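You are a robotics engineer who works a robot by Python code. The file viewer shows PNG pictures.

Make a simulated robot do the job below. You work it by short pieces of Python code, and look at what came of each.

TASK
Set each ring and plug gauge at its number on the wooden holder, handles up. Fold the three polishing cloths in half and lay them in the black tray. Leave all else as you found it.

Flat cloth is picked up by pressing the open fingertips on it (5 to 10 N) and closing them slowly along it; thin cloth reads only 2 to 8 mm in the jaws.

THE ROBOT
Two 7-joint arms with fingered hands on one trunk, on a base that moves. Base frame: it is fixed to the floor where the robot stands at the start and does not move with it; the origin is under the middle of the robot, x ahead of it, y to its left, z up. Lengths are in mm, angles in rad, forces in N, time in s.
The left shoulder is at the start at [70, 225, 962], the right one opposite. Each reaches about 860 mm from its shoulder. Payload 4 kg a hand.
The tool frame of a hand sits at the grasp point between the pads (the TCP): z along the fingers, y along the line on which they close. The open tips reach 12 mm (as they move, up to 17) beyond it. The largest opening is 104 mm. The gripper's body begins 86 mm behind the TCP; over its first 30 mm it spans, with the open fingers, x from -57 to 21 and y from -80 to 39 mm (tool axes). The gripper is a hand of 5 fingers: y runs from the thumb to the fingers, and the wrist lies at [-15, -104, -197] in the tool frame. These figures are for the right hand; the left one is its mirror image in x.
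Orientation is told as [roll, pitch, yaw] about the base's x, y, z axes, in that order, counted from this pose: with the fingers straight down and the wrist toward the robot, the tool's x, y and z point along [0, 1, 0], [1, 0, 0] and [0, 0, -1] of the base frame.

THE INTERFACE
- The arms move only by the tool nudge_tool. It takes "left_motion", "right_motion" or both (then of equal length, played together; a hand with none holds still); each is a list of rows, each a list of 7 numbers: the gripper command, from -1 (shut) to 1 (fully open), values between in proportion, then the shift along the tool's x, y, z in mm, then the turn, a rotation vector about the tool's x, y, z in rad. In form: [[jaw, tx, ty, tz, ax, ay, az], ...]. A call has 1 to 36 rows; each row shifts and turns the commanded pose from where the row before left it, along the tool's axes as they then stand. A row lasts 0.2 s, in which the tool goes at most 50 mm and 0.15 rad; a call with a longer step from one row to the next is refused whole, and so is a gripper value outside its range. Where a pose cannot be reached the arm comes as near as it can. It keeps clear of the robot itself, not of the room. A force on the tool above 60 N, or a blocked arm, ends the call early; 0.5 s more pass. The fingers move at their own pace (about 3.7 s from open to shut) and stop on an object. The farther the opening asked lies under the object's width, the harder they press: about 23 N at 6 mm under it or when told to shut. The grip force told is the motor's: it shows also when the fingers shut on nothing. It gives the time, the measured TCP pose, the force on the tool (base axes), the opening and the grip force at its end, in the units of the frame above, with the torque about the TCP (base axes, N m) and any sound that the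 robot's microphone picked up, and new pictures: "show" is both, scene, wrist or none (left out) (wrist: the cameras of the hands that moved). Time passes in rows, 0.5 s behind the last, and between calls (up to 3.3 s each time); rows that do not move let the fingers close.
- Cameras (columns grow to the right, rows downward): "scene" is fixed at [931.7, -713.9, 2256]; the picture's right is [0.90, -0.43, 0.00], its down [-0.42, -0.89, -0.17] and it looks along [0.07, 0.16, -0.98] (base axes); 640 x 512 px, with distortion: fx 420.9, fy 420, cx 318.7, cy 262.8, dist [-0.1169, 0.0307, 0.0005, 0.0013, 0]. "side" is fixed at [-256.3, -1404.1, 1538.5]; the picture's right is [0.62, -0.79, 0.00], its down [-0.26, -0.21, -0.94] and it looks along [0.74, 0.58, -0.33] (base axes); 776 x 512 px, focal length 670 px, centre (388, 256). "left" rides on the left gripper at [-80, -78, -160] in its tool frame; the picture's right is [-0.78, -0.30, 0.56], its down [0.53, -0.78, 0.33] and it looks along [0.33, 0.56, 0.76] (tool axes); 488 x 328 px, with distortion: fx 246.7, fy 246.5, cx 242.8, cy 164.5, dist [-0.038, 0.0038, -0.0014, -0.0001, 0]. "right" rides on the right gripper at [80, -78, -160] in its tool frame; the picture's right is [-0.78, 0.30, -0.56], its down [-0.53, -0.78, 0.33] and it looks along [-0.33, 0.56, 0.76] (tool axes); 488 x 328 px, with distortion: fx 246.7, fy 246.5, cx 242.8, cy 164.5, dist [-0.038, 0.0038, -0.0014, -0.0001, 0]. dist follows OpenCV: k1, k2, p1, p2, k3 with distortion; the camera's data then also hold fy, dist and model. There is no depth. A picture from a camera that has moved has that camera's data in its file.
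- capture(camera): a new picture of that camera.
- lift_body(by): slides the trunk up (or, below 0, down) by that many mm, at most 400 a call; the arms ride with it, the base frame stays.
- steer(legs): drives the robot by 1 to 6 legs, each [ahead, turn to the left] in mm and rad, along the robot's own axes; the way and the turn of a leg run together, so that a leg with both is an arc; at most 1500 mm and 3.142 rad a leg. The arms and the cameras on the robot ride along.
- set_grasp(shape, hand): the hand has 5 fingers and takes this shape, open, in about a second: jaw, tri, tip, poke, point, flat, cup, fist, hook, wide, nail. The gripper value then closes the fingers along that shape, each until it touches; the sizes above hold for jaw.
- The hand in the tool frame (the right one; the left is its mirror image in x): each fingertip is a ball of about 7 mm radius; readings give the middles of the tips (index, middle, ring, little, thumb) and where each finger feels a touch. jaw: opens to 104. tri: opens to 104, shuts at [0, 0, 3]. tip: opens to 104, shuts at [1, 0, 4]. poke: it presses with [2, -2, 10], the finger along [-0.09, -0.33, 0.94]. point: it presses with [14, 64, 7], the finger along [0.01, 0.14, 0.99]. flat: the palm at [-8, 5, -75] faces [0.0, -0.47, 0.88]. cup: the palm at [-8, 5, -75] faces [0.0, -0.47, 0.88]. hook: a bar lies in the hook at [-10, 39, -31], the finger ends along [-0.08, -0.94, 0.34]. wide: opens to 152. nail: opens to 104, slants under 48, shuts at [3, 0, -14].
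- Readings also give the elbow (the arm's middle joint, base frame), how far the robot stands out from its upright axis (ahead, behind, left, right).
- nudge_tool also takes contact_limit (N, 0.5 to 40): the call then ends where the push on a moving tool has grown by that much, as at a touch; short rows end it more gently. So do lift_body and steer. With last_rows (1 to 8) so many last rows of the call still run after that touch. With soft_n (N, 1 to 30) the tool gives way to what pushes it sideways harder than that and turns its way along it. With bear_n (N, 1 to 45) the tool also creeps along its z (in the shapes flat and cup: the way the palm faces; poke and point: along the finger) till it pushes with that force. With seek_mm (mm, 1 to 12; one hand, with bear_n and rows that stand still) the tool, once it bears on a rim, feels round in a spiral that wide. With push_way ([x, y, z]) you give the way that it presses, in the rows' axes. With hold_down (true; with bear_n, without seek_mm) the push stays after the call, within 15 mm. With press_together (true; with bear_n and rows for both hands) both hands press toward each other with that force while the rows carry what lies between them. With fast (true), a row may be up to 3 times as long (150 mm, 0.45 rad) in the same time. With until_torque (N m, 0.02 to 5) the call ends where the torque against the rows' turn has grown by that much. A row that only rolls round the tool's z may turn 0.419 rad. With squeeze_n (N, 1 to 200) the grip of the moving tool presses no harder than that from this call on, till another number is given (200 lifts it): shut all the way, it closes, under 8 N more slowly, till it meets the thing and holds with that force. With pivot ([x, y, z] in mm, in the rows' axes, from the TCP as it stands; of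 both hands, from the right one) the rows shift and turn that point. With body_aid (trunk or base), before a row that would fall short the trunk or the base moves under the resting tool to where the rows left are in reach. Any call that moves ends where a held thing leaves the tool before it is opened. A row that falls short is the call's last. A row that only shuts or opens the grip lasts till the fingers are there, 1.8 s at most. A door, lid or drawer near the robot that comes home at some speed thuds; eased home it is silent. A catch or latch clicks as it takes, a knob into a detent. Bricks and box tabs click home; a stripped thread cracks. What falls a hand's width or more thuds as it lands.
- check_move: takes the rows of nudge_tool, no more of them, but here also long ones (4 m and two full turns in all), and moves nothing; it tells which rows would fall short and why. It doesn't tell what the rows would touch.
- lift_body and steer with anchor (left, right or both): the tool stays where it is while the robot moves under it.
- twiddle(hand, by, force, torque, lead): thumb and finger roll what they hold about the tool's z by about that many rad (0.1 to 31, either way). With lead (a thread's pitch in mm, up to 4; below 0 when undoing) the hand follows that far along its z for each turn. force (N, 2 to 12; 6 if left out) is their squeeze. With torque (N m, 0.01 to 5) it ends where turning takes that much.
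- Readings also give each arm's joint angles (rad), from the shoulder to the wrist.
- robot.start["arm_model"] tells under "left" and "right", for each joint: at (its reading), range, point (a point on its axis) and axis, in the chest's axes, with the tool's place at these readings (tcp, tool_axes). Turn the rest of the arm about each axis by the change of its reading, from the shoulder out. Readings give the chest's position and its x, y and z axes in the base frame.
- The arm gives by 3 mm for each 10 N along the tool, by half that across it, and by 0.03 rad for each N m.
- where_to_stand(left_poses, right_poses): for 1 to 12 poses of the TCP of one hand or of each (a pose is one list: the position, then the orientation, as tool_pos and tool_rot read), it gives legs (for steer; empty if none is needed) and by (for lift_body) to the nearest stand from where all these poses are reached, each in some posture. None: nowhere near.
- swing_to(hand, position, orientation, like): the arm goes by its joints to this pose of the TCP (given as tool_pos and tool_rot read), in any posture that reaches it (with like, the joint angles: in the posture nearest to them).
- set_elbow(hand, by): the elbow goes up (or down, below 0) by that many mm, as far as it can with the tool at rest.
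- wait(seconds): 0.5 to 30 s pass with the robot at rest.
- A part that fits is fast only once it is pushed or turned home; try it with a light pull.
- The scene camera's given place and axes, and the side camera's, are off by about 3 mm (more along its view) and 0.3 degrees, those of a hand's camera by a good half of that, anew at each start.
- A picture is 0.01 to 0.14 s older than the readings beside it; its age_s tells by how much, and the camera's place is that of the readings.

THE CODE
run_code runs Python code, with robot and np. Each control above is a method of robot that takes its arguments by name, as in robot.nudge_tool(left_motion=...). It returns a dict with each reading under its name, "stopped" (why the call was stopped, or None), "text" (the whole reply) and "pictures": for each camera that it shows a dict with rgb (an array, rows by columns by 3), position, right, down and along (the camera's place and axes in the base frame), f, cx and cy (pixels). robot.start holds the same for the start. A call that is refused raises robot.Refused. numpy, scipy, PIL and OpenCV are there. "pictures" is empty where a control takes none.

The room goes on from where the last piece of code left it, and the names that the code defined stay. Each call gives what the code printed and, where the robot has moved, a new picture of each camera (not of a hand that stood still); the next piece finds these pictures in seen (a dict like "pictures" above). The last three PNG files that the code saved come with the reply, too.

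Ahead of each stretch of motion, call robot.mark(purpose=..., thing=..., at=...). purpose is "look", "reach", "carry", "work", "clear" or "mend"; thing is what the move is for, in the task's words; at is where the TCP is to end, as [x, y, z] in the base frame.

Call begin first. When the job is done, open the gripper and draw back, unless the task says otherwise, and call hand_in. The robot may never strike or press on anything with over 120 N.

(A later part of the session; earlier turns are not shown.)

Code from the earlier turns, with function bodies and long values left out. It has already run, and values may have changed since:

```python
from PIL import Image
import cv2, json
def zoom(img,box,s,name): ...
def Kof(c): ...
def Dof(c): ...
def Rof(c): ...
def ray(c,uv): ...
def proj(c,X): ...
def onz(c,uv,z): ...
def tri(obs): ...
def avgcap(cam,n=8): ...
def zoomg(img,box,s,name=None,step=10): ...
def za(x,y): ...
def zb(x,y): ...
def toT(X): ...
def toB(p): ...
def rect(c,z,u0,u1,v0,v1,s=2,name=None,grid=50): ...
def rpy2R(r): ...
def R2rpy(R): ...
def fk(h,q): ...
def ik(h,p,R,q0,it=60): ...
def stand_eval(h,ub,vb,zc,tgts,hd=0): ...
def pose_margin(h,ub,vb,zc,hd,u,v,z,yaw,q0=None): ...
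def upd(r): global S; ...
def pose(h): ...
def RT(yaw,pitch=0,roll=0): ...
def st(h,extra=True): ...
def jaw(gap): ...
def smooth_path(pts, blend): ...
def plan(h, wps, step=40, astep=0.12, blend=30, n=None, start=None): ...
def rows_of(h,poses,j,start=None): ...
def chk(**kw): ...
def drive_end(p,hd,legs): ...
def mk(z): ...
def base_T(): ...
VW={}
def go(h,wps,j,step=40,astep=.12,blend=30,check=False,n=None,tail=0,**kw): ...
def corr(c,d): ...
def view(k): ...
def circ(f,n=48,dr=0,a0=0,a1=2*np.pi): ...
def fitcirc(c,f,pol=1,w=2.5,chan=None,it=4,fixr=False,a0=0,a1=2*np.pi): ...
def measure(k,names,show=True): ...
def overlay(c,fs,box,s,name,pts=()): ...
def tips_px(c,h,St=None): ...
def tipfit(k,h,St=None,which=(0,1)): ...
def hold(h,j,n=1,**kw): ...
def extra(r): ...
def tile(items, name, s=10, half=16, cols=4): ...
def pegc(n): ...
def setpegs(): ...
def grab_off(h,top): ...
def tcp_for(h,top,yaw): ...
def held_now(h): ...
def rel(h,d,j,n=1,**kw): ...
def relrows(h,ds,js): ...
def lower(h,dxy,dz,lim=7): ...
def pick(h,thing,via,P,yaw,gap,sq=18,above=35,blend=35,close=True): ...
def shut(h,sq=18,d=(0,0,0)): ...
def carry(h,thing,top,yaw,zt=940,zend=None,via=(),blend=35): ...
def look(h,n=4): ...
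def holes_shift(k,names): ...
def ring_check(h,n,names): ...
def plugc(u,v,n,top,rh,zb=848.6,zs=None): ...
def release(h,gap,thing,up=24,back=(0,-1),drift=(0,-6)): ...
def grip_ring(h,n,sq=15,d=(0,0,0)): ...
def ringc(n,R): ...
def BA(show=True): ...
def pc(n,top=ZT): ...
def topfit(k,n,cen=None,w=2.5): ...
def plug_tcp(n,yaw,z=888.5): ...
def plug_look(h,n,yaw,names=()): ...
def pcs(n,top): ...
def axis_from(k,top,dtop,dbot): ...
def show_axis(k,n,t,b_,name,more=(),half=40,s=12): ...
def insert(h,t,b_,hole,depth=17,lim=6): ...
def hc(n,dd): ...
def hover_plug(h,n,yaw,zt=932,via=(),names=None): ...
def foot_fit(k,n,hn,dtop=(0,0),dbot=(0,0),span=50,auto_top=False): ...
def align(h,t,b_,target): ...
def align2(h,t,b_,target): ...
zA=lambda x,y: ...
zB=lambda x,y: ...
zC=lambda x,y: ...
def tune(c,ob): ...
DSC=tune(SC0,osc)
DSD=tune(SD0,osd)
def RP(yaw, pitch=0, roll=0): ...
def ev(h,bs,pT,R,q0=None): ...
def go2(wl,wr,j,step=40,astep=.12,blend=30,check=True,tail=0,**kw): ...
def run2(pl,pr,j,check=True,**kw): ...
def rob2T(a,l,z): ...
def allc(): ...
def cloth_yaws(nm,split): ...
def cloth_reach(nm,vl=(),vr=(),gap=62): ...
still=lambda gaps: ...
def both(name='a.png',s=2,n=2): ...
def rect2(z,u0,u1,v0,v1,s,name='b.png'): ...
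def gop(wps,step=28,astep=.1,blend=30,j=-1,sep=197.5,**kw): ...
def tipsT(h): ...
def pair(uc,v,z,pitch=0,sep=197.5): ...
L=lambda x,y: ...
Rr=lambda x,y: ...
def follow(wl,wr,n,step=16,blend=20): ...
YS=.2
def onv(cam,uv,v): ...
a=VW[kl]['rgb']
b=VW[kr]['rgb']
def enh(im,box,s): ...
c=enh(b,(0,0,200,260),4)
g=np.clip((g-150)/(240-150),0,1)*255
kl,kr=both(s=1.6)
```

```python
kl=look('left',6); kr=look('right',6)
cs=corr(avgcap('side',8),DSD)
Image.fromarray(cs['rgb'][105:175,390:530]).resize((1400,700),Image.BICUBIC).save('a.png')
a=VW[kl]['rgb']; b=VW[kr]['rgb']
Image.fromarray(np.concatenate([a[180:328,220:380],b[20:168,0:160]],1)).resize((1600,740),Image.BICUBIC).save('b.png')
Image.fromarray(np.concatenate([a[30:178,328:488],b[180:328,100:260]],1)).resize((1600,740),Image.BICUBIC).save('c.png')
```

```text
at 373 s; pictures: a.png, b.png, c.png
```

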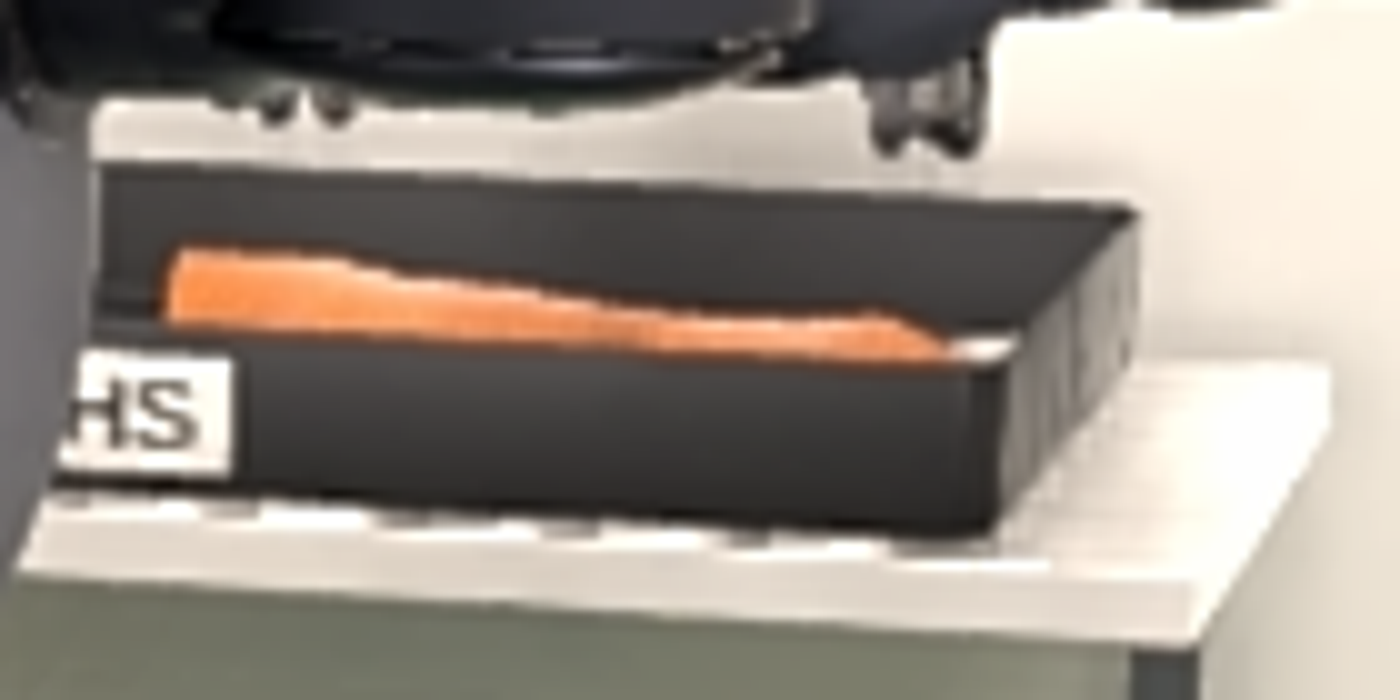

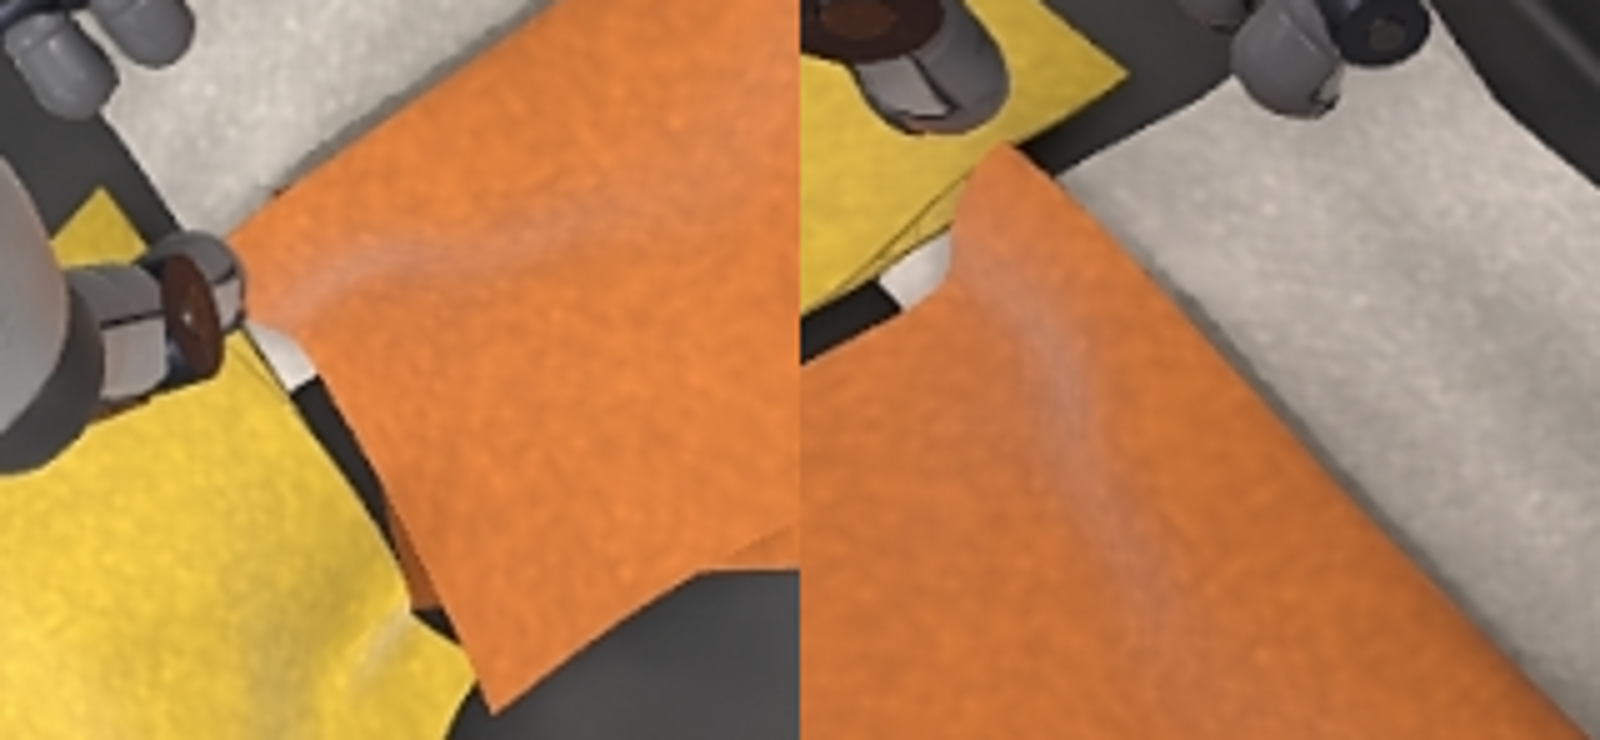

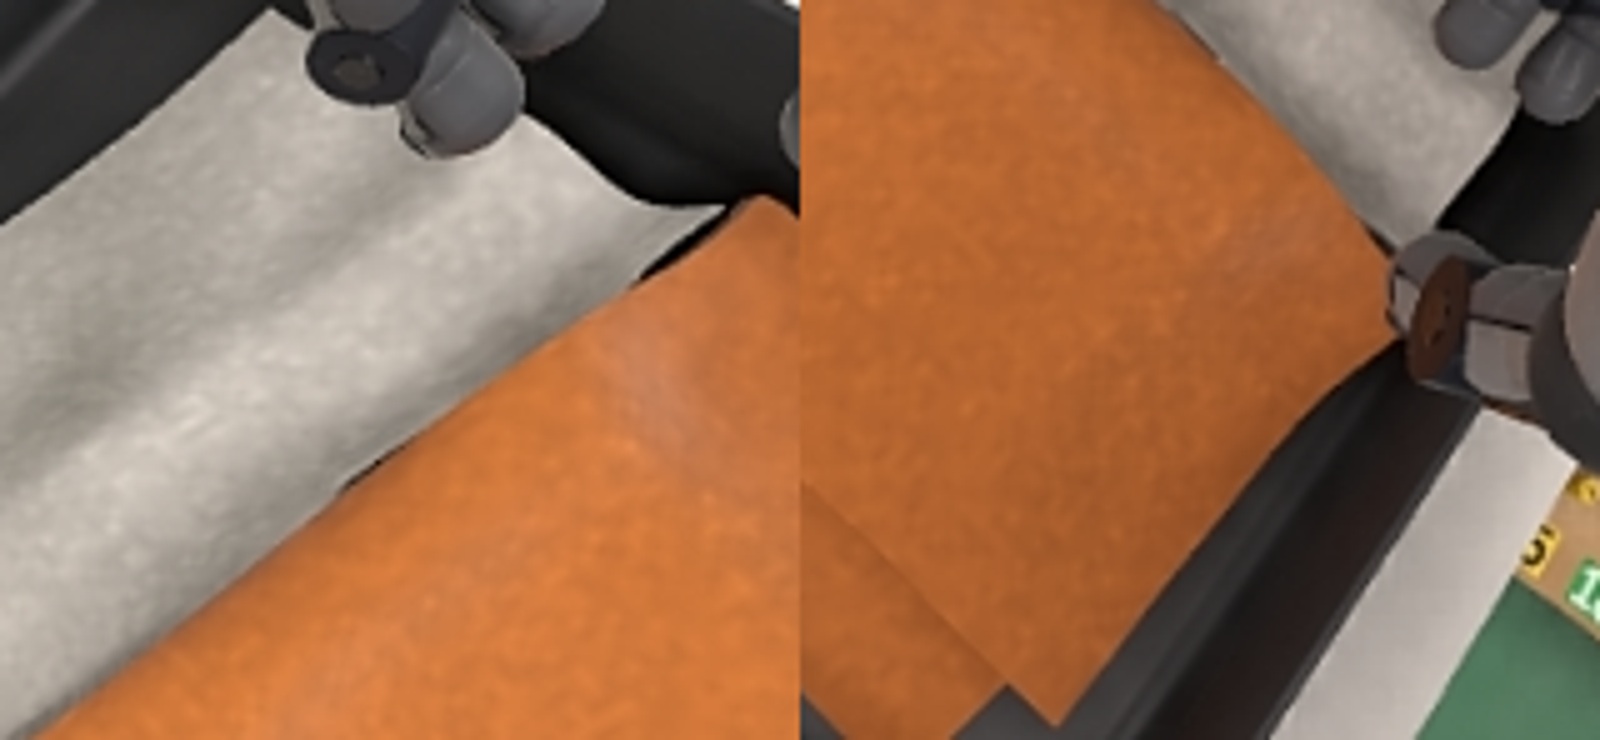

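```python
X,e=tri([(cs,np.array([390+18.0-.5,105+24.8-.5])),(view(kr),np.array([(1003-800)/5-.5,20+143/5-.5]))]); print(toT(X).round(1),e)
def onv(c,uv,v):
    d=ray(c,uv); p=toT(c['position']); dd=toT(c['position']+d)-p; t=(v-p[1])/dd[1]; return (p+t*dd).round(1)
for px,v in [((18,24.8),262),((34,25.8),256),((50,29),252),((70,31.8),248),((88,31.3),243)]:
    print(px,onv(cs,np.array([390+px[0]-.5,105+px[1]-.5]),v))
print('back rim',onv(cs,np.array([390+60-.5,105+18.2-.5]),385),'front rim',onv(cs,np.array([390+60-.5,105+34.5-.5]),104))
```

```text
[ 420.   258.2 1257.2] [array([0.1, 0. ]), array([-0.2, -0.2])]
(18, 24.8) [ 418.8  262.  1256.7]
(34, 25.8) [ 464.4  256.  1257. ]
(50, 29) [ 508.9  252.  1251.3]
(70, 31.8) [ 563.2  248.  1247.2]
(88, 31.3) [ 611.1  243.  1251.7]
back rim [ 507.6  385.  1261.1] front rim [ 566.2  104.  1263.6]
at 373 s; pictures: none, as the robot has not moved
```

```python
print(tipsT('left')); print(tipsT('right'))
p,R=pose('left'); loc=[(toB(t)-p)@R for t in np.array(tipsT('left'))]; print(np.round(loc,1))
for pit in(-.2,-.3):
    Rn=RP(-YS,pit); print(pit,np.round([toT(toB([0,0,0])+Rn@l) for l in loc],1))
```

```text
[[ 454.2   284.13 1296.92]
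 [ 437.41  288.04 1297.33]
 [ 415.56  276.91 1360.74]
 [ 404.64  279.45 1365.61]
 [ 436.7   246.99 1305.28]]
[[ 606.97  269.52 1297.81]
 [ 624.04  272.82 1297.08]
 [ 646.54  261.85 1359.67]
 [ 657.4   264.88 1365.24]
 [ 623.25  232.35 1306.77]]
[[ -9.   19.9   4.6]
 [  8.2  20.2   3.4]
 [ 24.8  -7.1 -56.6]
 [ 35.8  -7.8 -61.9]
 [  0.5 -20.9   3.7]]
-0.2 [[ 12.8  16.4  -8. ]
 [ -4.   20.3  -7.6]
 [-25.7   9.3  55.9]
 [-36.6  11.8  60.8]
 [ -4.6 -20.7   0.4]]
-0.3 [[ 12.8  15.6  -9.6]
 [ -4.   19.5  -9.6]
 [-25.7  14.8  54.7]
 [-36.6  17.8  59.3]
 [ -4.6 -20.6   2.5]]
at 373 s; pictures: none, as the robot has not moved
```

```python
robot.mark(purpose='work',thing='orange polishing cloth',at=toB([433,245,1250]).tolist())
pl=plan('left',[((433,235,1277),RP(-YS,-.28))],20,.05,10)
r=upd(robot.nudge_tool(left_motion=rows_of('left',pl,jaw(26))))
pl=plan('left',[((433,246,1249),RP(-YS,-.28))],6,.05,10)
r=upd(robot.nudge_tool(left_motion=rows_of('left',pl,jaw(26)),contact_limit=6)); st('left'); extra(r)
kl,kr=both('a.png',s=1.6)
robot.mark(purpose='clear',thing='orange polishing cloth',at=toB([433,240,1310]).tolist())
pl=plan('left',[((433,246,1275),RP(-YS,-.26)),((433,238,1310),RP(-YS,-.2))],20,.05,10)
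r=upd(robot.nudge_tool(left_motion=rows_of('left',pl,jaw(26)))); st('left')
kl,kr=both('b.png',s=1.6)
cs=corr(avgcap('side',8),DSD)
a=np.array(Image.fromarray(cs['rgb'][115:165,390:530]).resize((1200,428),Image.BICUBIC))
b=rect(corr(avgcap('scene',4),DSC),1226,120,720,80,400,2)
Image.fromarray(np.concatenate([a,b],0)).save('c.png')
```

```text
left T [ 433.7  246.1 1248.7] rot [-0.058, 0.279, -0.211] F(uvz) [ 0.4 -1.4  0.7] gap 26.4 grip 0.0 stop None t 375.8
   q [1.552, 0.152, -1.424, 1.121, 1.271, -1.393, 0.794] elbow [ 155.   16. 1430.] chest [ 407. -385. 1433.]
[]
left T [ 432.6  237.8 1310.4] rot [-0.037, 0.194, -0.197] F(uvz) [ 1.3  0.3 -2.9] gap 26.4 grip 0.0 stop None t 377.3
   q [1.656, 0.19, -1.41, 1.237, 1.271, -1.445, 0.871] elbow [ 142.   13. 1463.] chest [ 407. -385. 1432.]
at 377 s; pictures: scene, left, side, a.png, b.png, c.png
```

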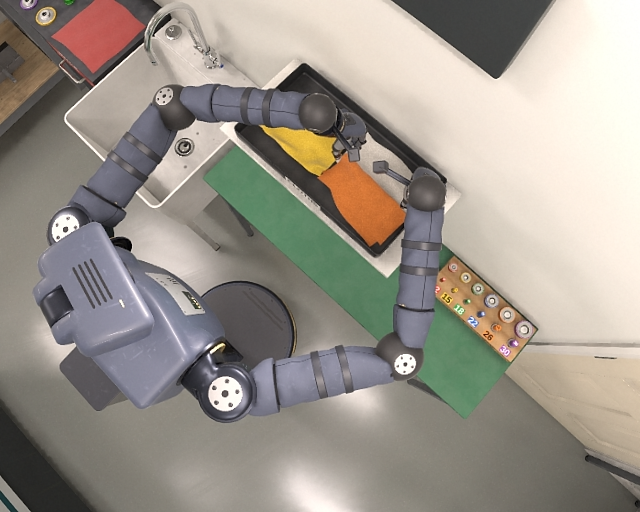

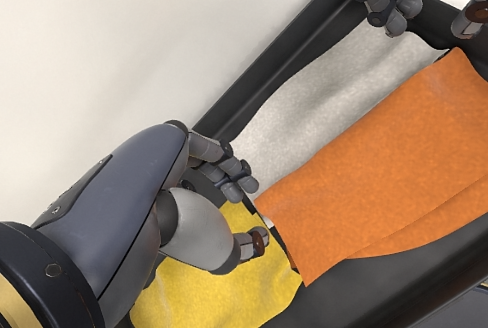

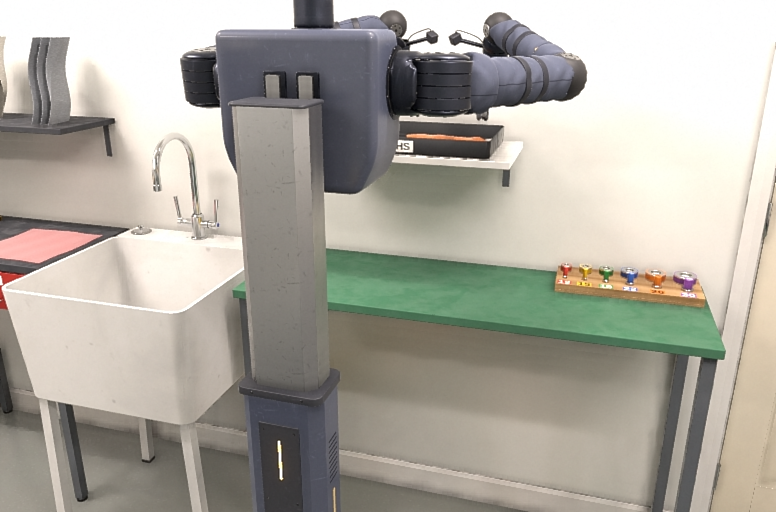

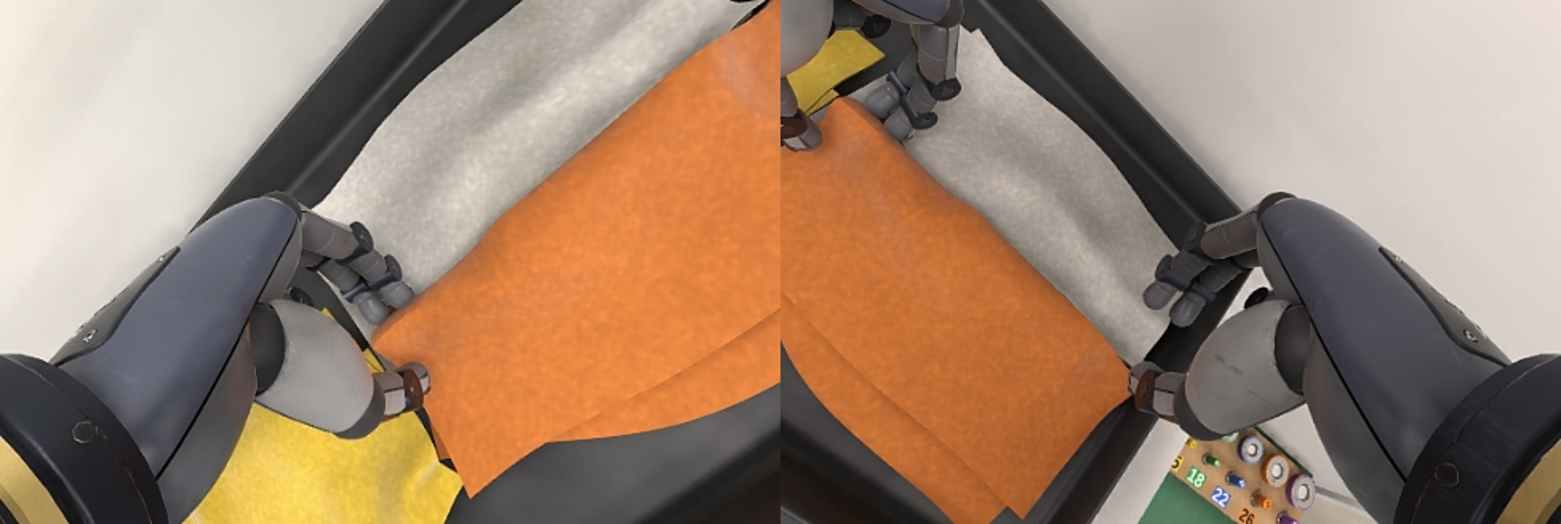

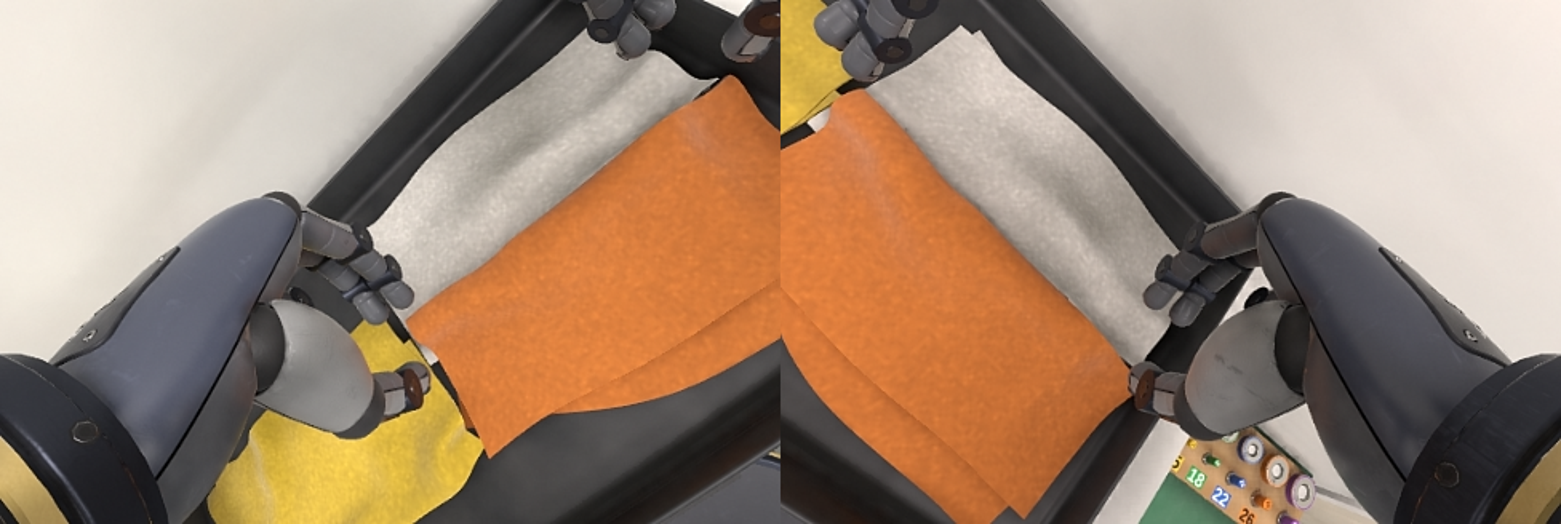

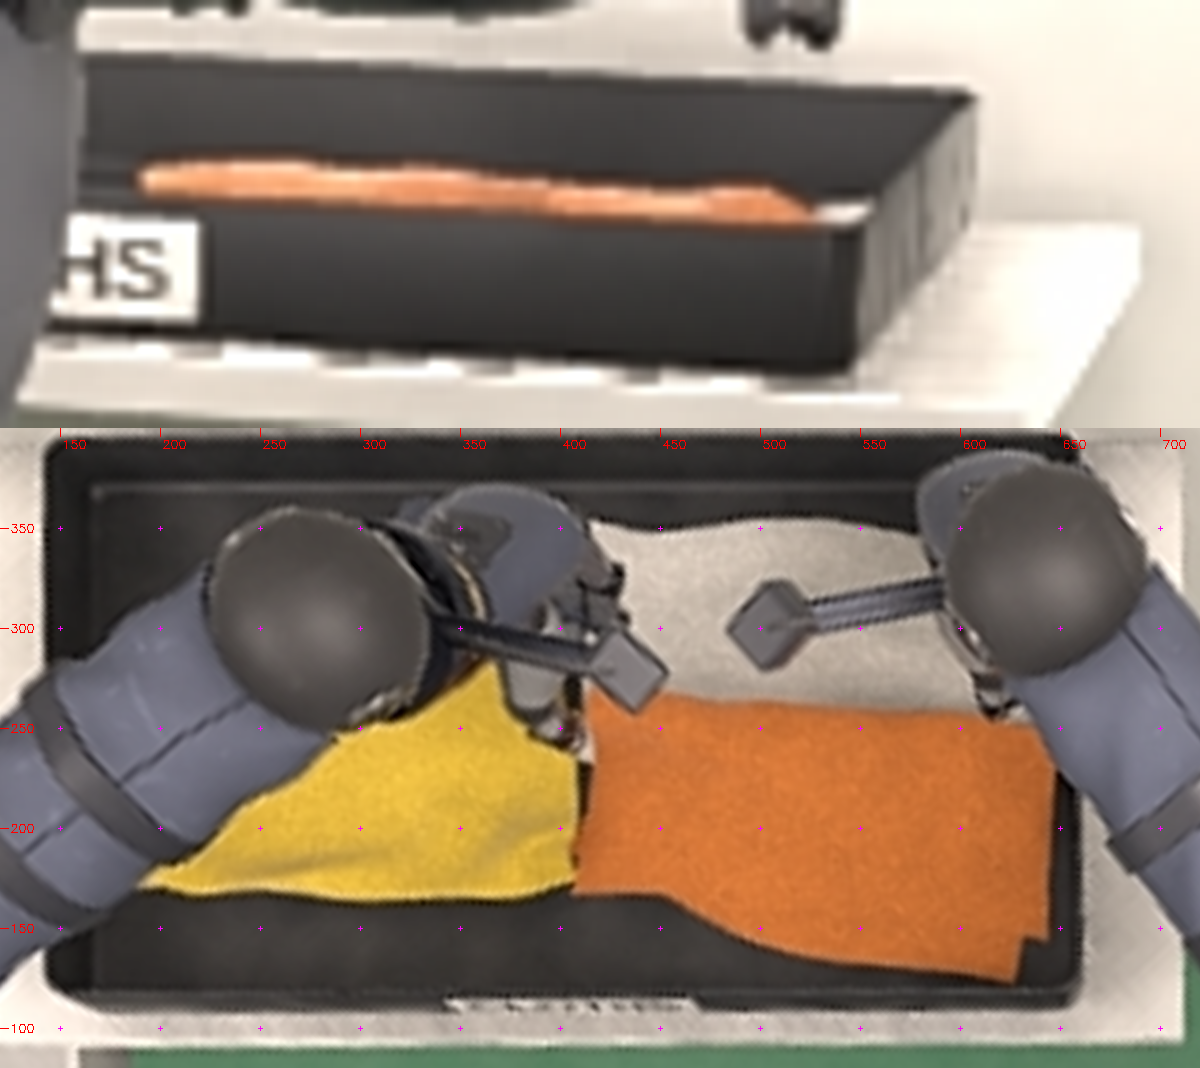

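```python
robot.mark(purpose='clear',thing='polishing cloths',at=toB([450,-10,1350]).tolist())
r=gop([(505,170,1340,-.1),(450,-10,1350,0.0)],step=35,blend=50,j=1,sep=240,tail=3)
kl,kr=both('a.png',s=1.6)
sc=corr(avgcap('scene',8),DSC)
rect(sc,1226,120,720,80,410,2.4,'b.png')
rect(sc,890,800,1240,200,420,3,'c.png',grid=0)
```

```text
left T [ 329.1   -9.8 1348.6] rot [0.0, 0.0, -0.204] F(uvz) [ 1.1 -1.4 -0.3] gap 97.5 grip 0.1 stop None t 380.1
   q [1.761, 0.674, -1.267, 2.442, 1.339, -1.723, 1.524] elbow [  -6.  -49. 1492.] chest [ 407. -386. 1435.]
right T [ 571.2   -9.7 1348.7] rot [-0.002, -0.002, 0.203] F(uvz) [-1.2 -1.  -2.1] gap 97.2 grip 0.1 stop None t 380.1
   q [1.609, 1.0, -1.082, 2.512, 1.381, -1.679, 1.243] elbow [ 902. -127. 1452.] chest [ 407. -386. 1435.]
['left_mean force: [-0.03, -1.77, -0.28]', 'right_mean force: [-1.31, 0.92, -1.7]']
at 381 s; pictures: scene, right, left, side, a.png, b.png, c.png
```

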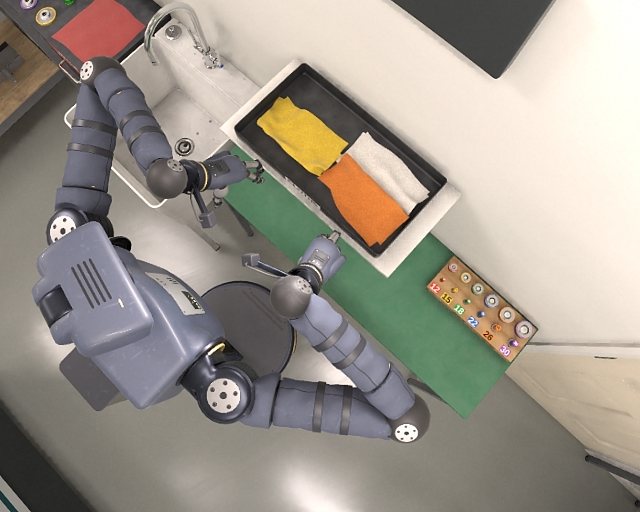

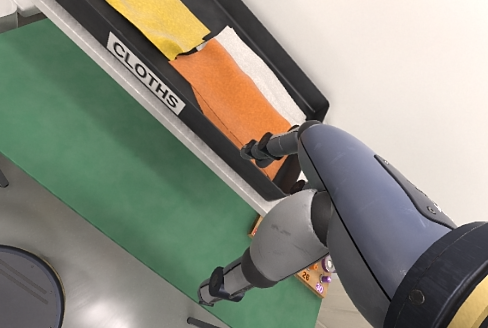

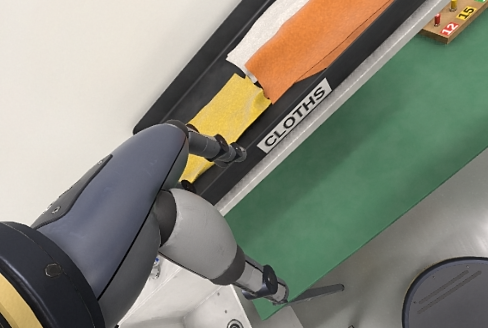

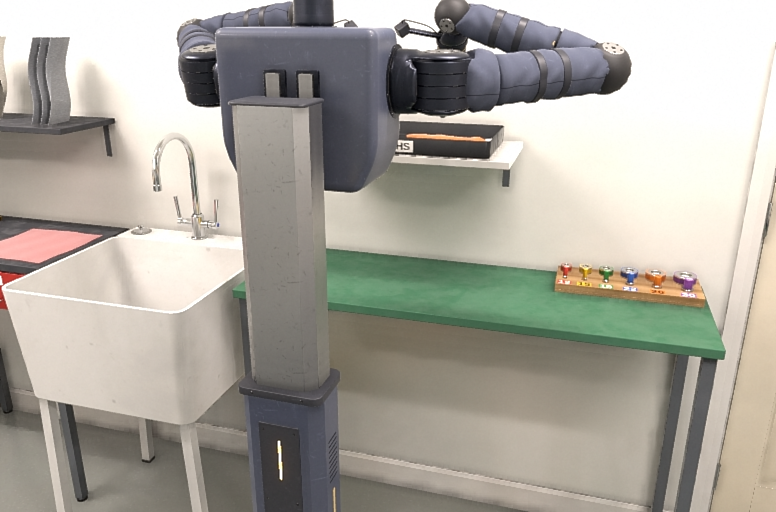

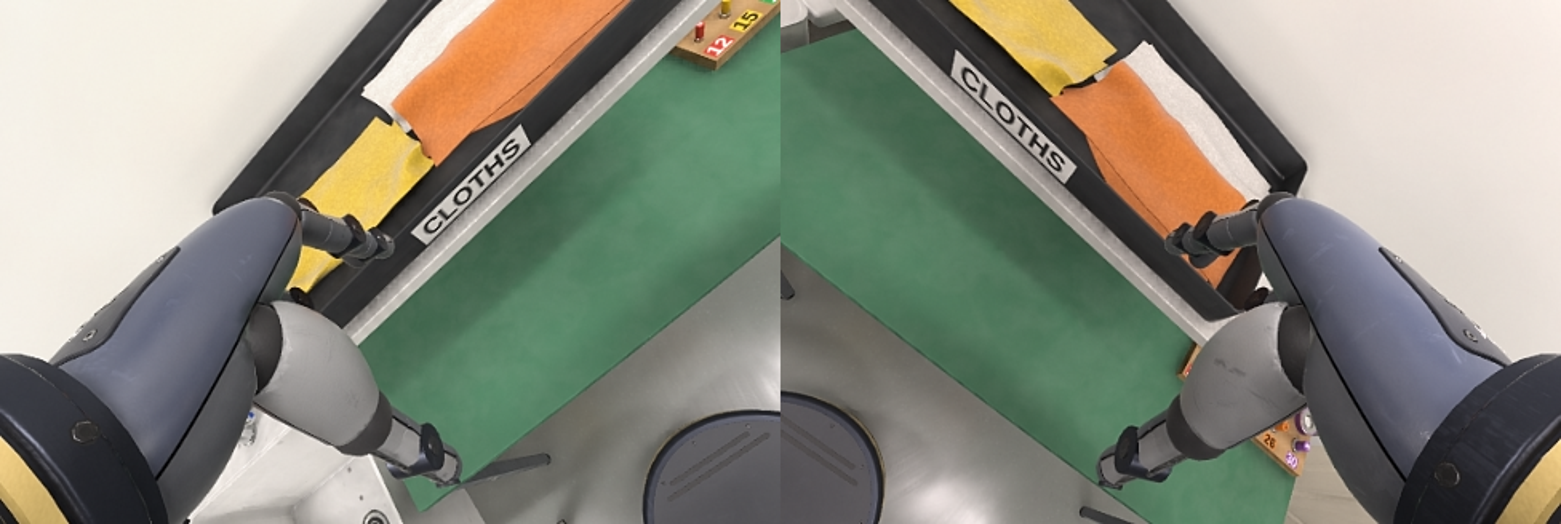

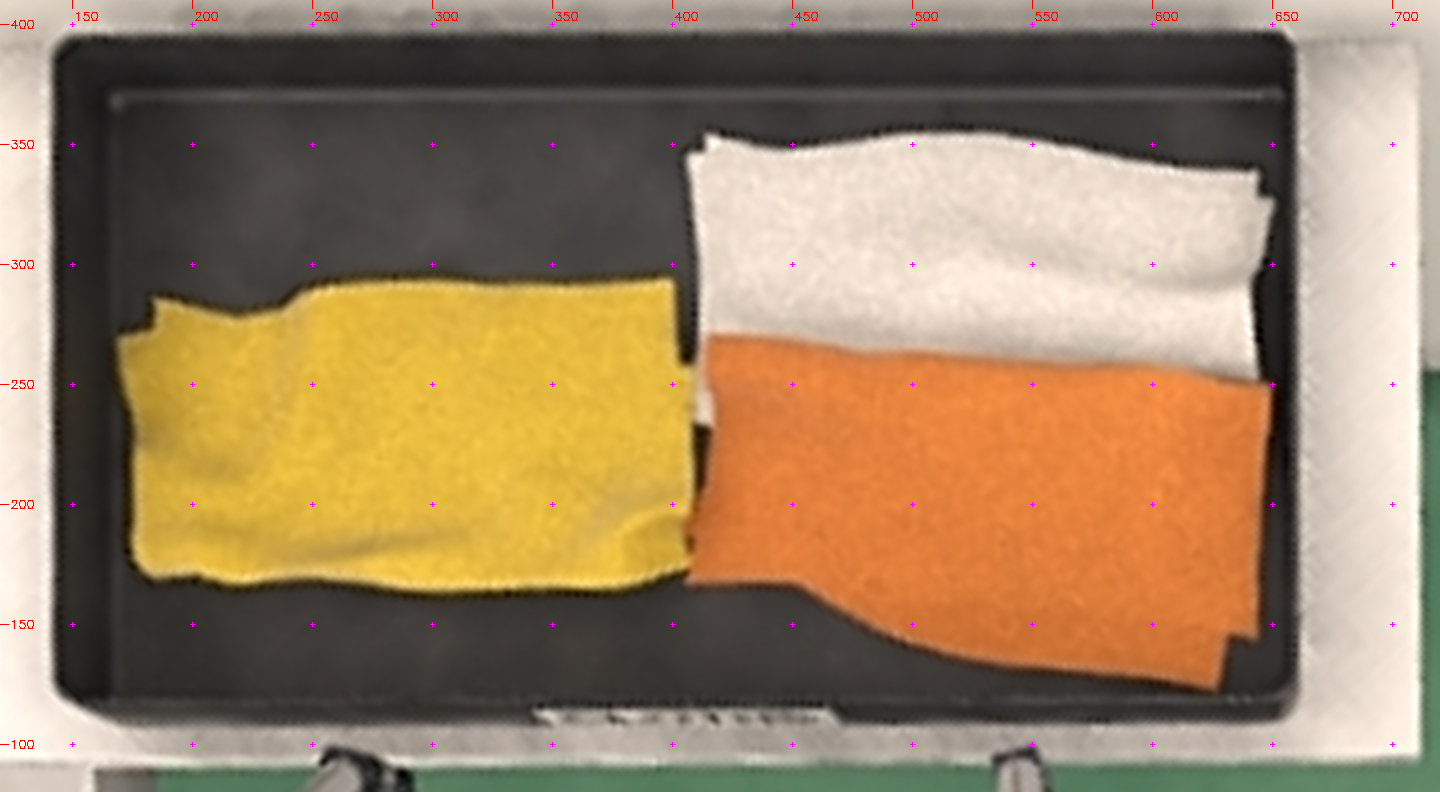

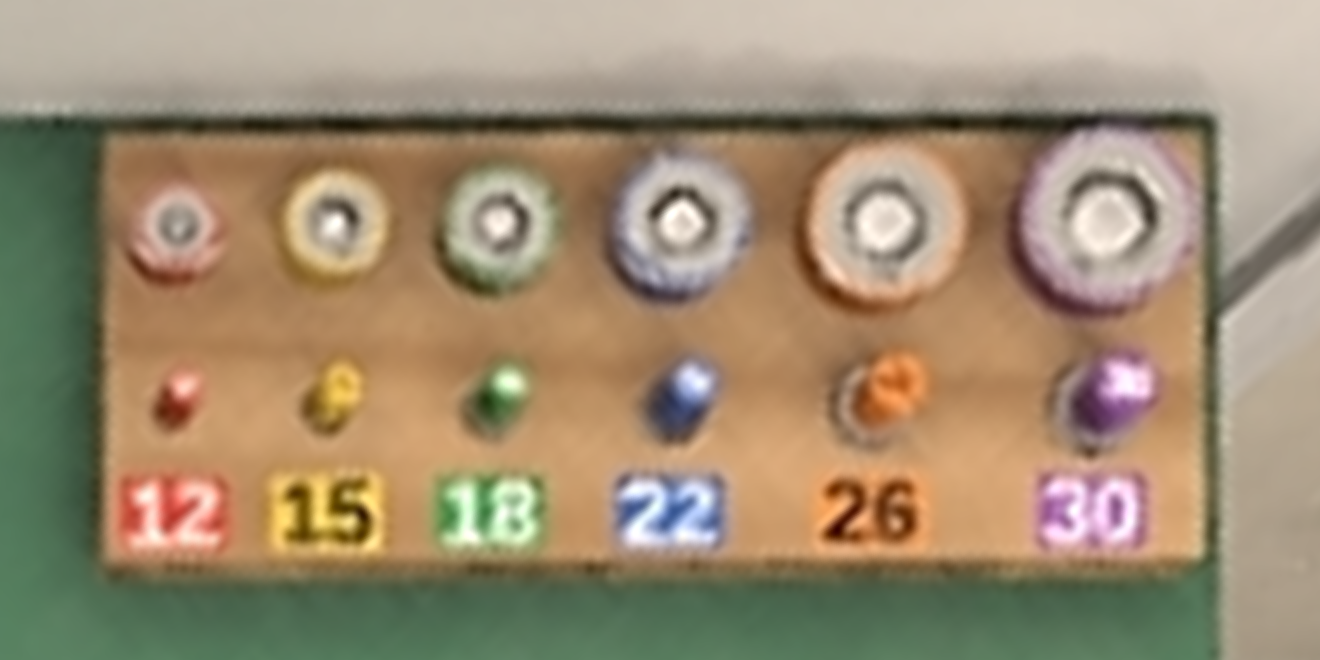

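```python
p0=robot.start['pictures']; print(p0.keys())
a=np.concatenate([p0['scene']['rgb'],avgcap('scene',4)['rgb']],1); Image.fromarray(a).resize((1920,768),Image.BICUBIC).save('a.png')
b=np.concatenate([p0['side']['rgb'],avgcap('side',4)['rgb']],1); Image.fromarray(b).save('b.png')
c=np.concatenate([p0['scene']['rgb'][0:110,0:180],avgcap('scene',6)['rgb'][0:110,0:180]],1); Image.fromarray(c).resize((1800,550),Image.BICUBIC).save('c.png')
```

```text
dict_keys(['scene', 'right', 'left', 'side'])
at 386 s; pictures: a.png, b.png, c.png
```

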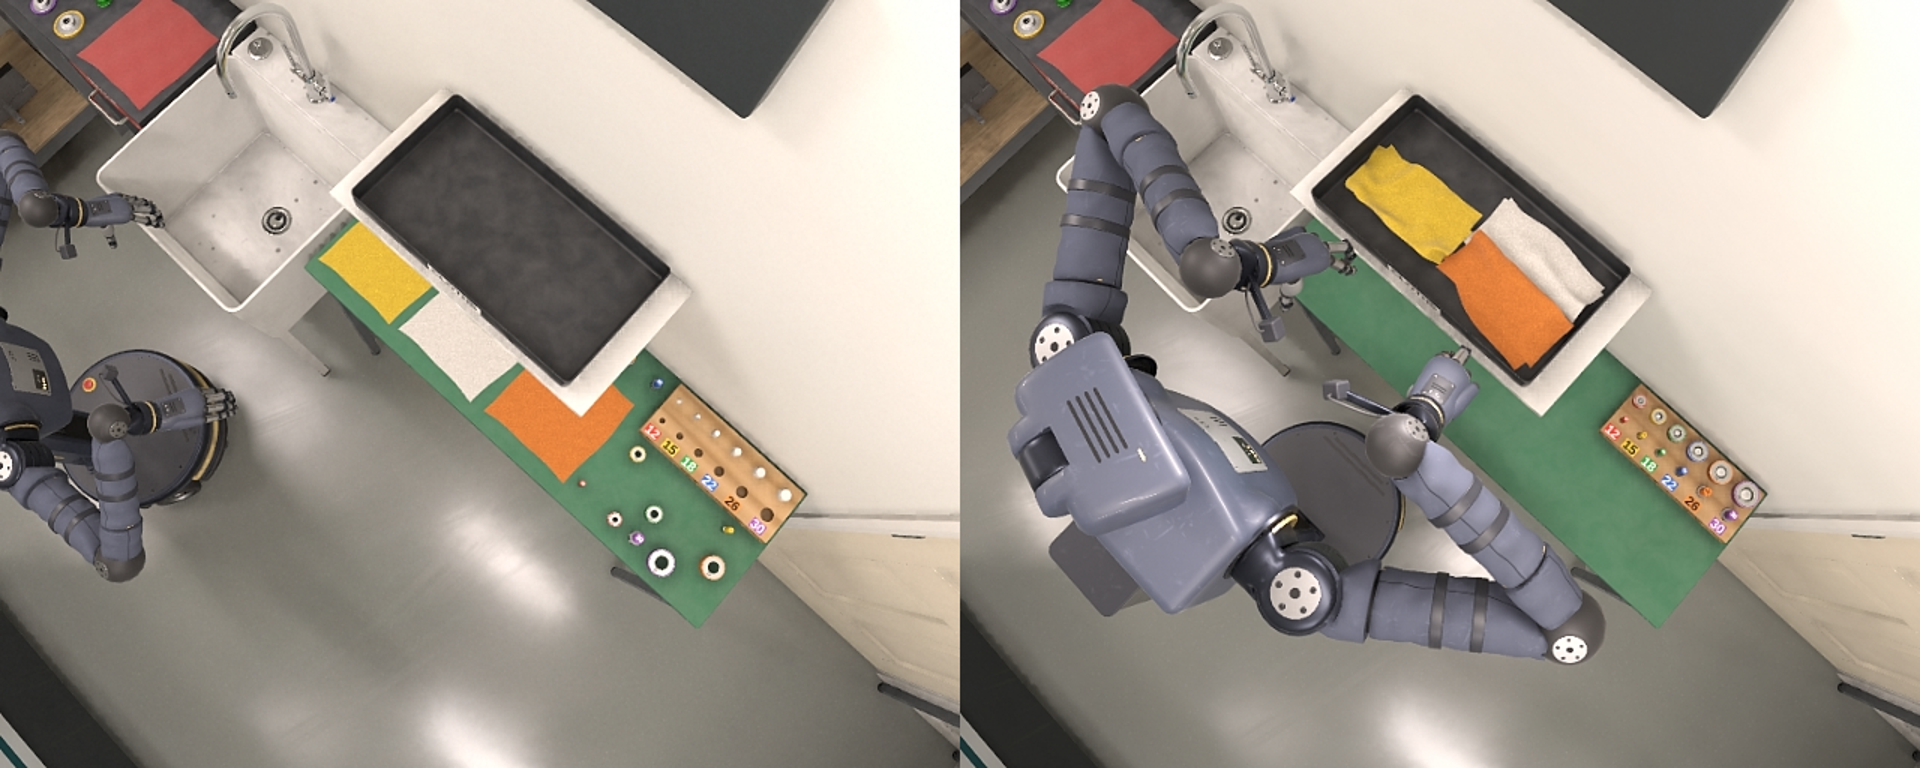

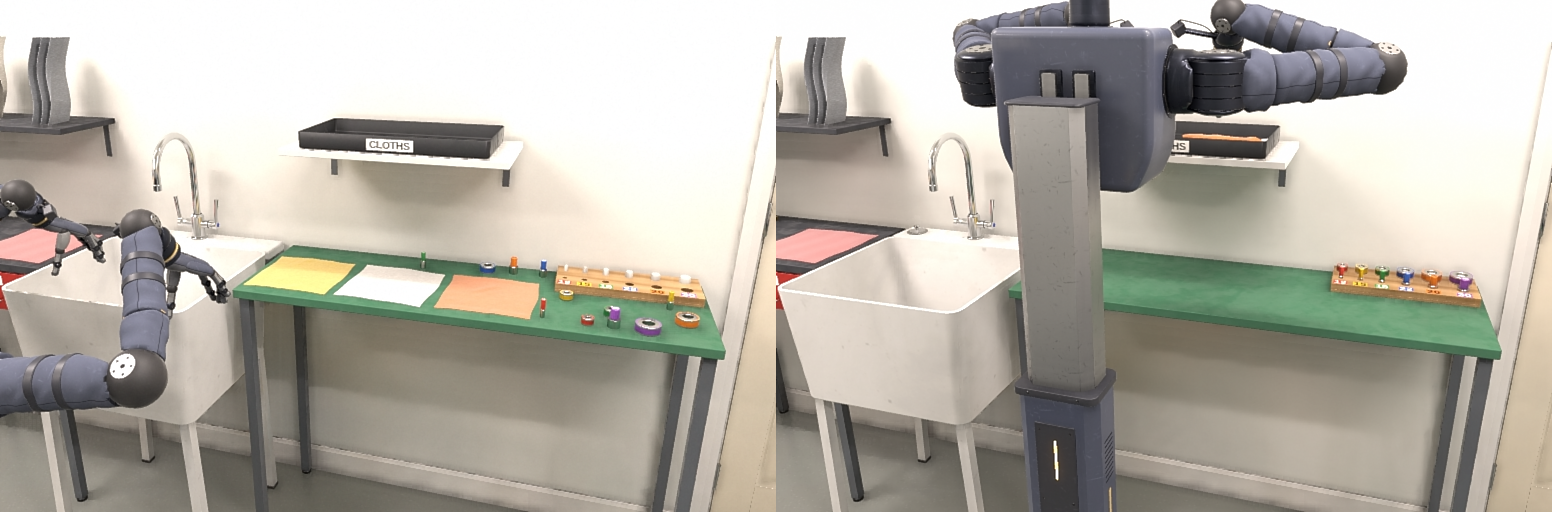

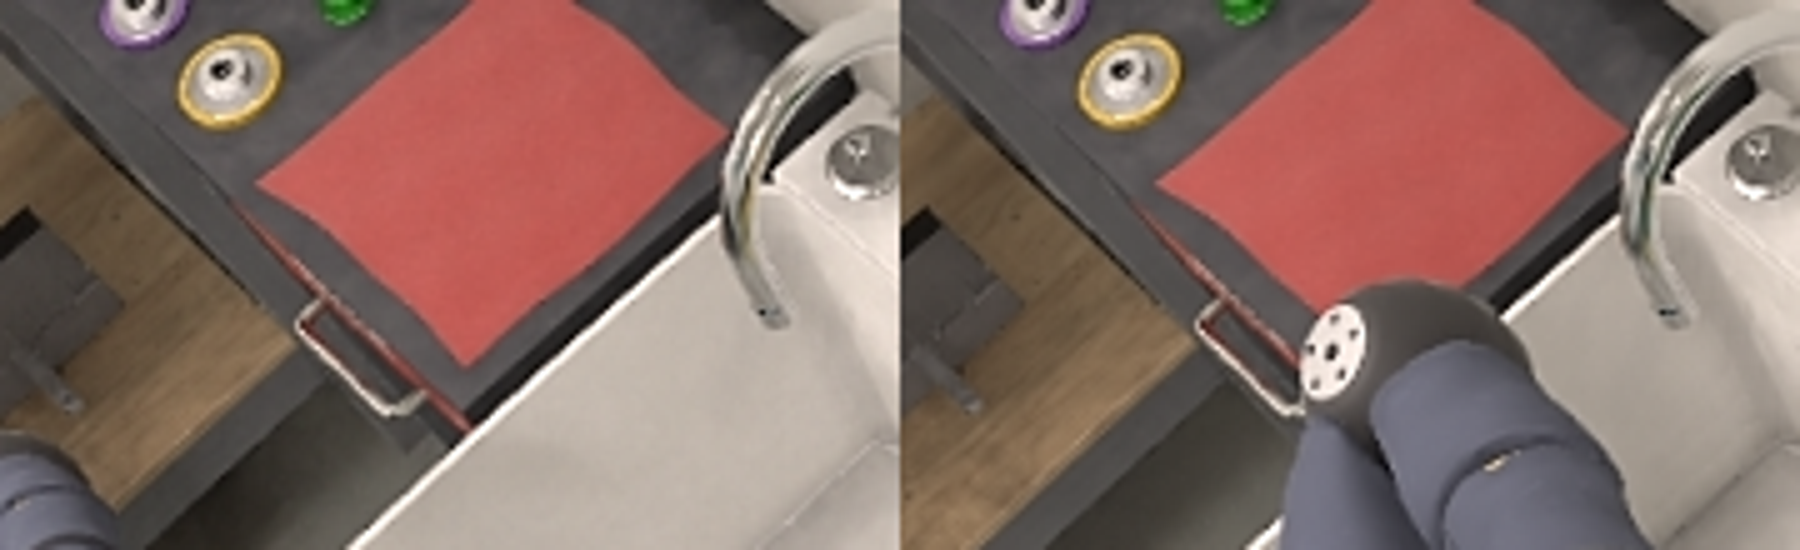

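Request:
hand_in()

```text
Handed in.
```

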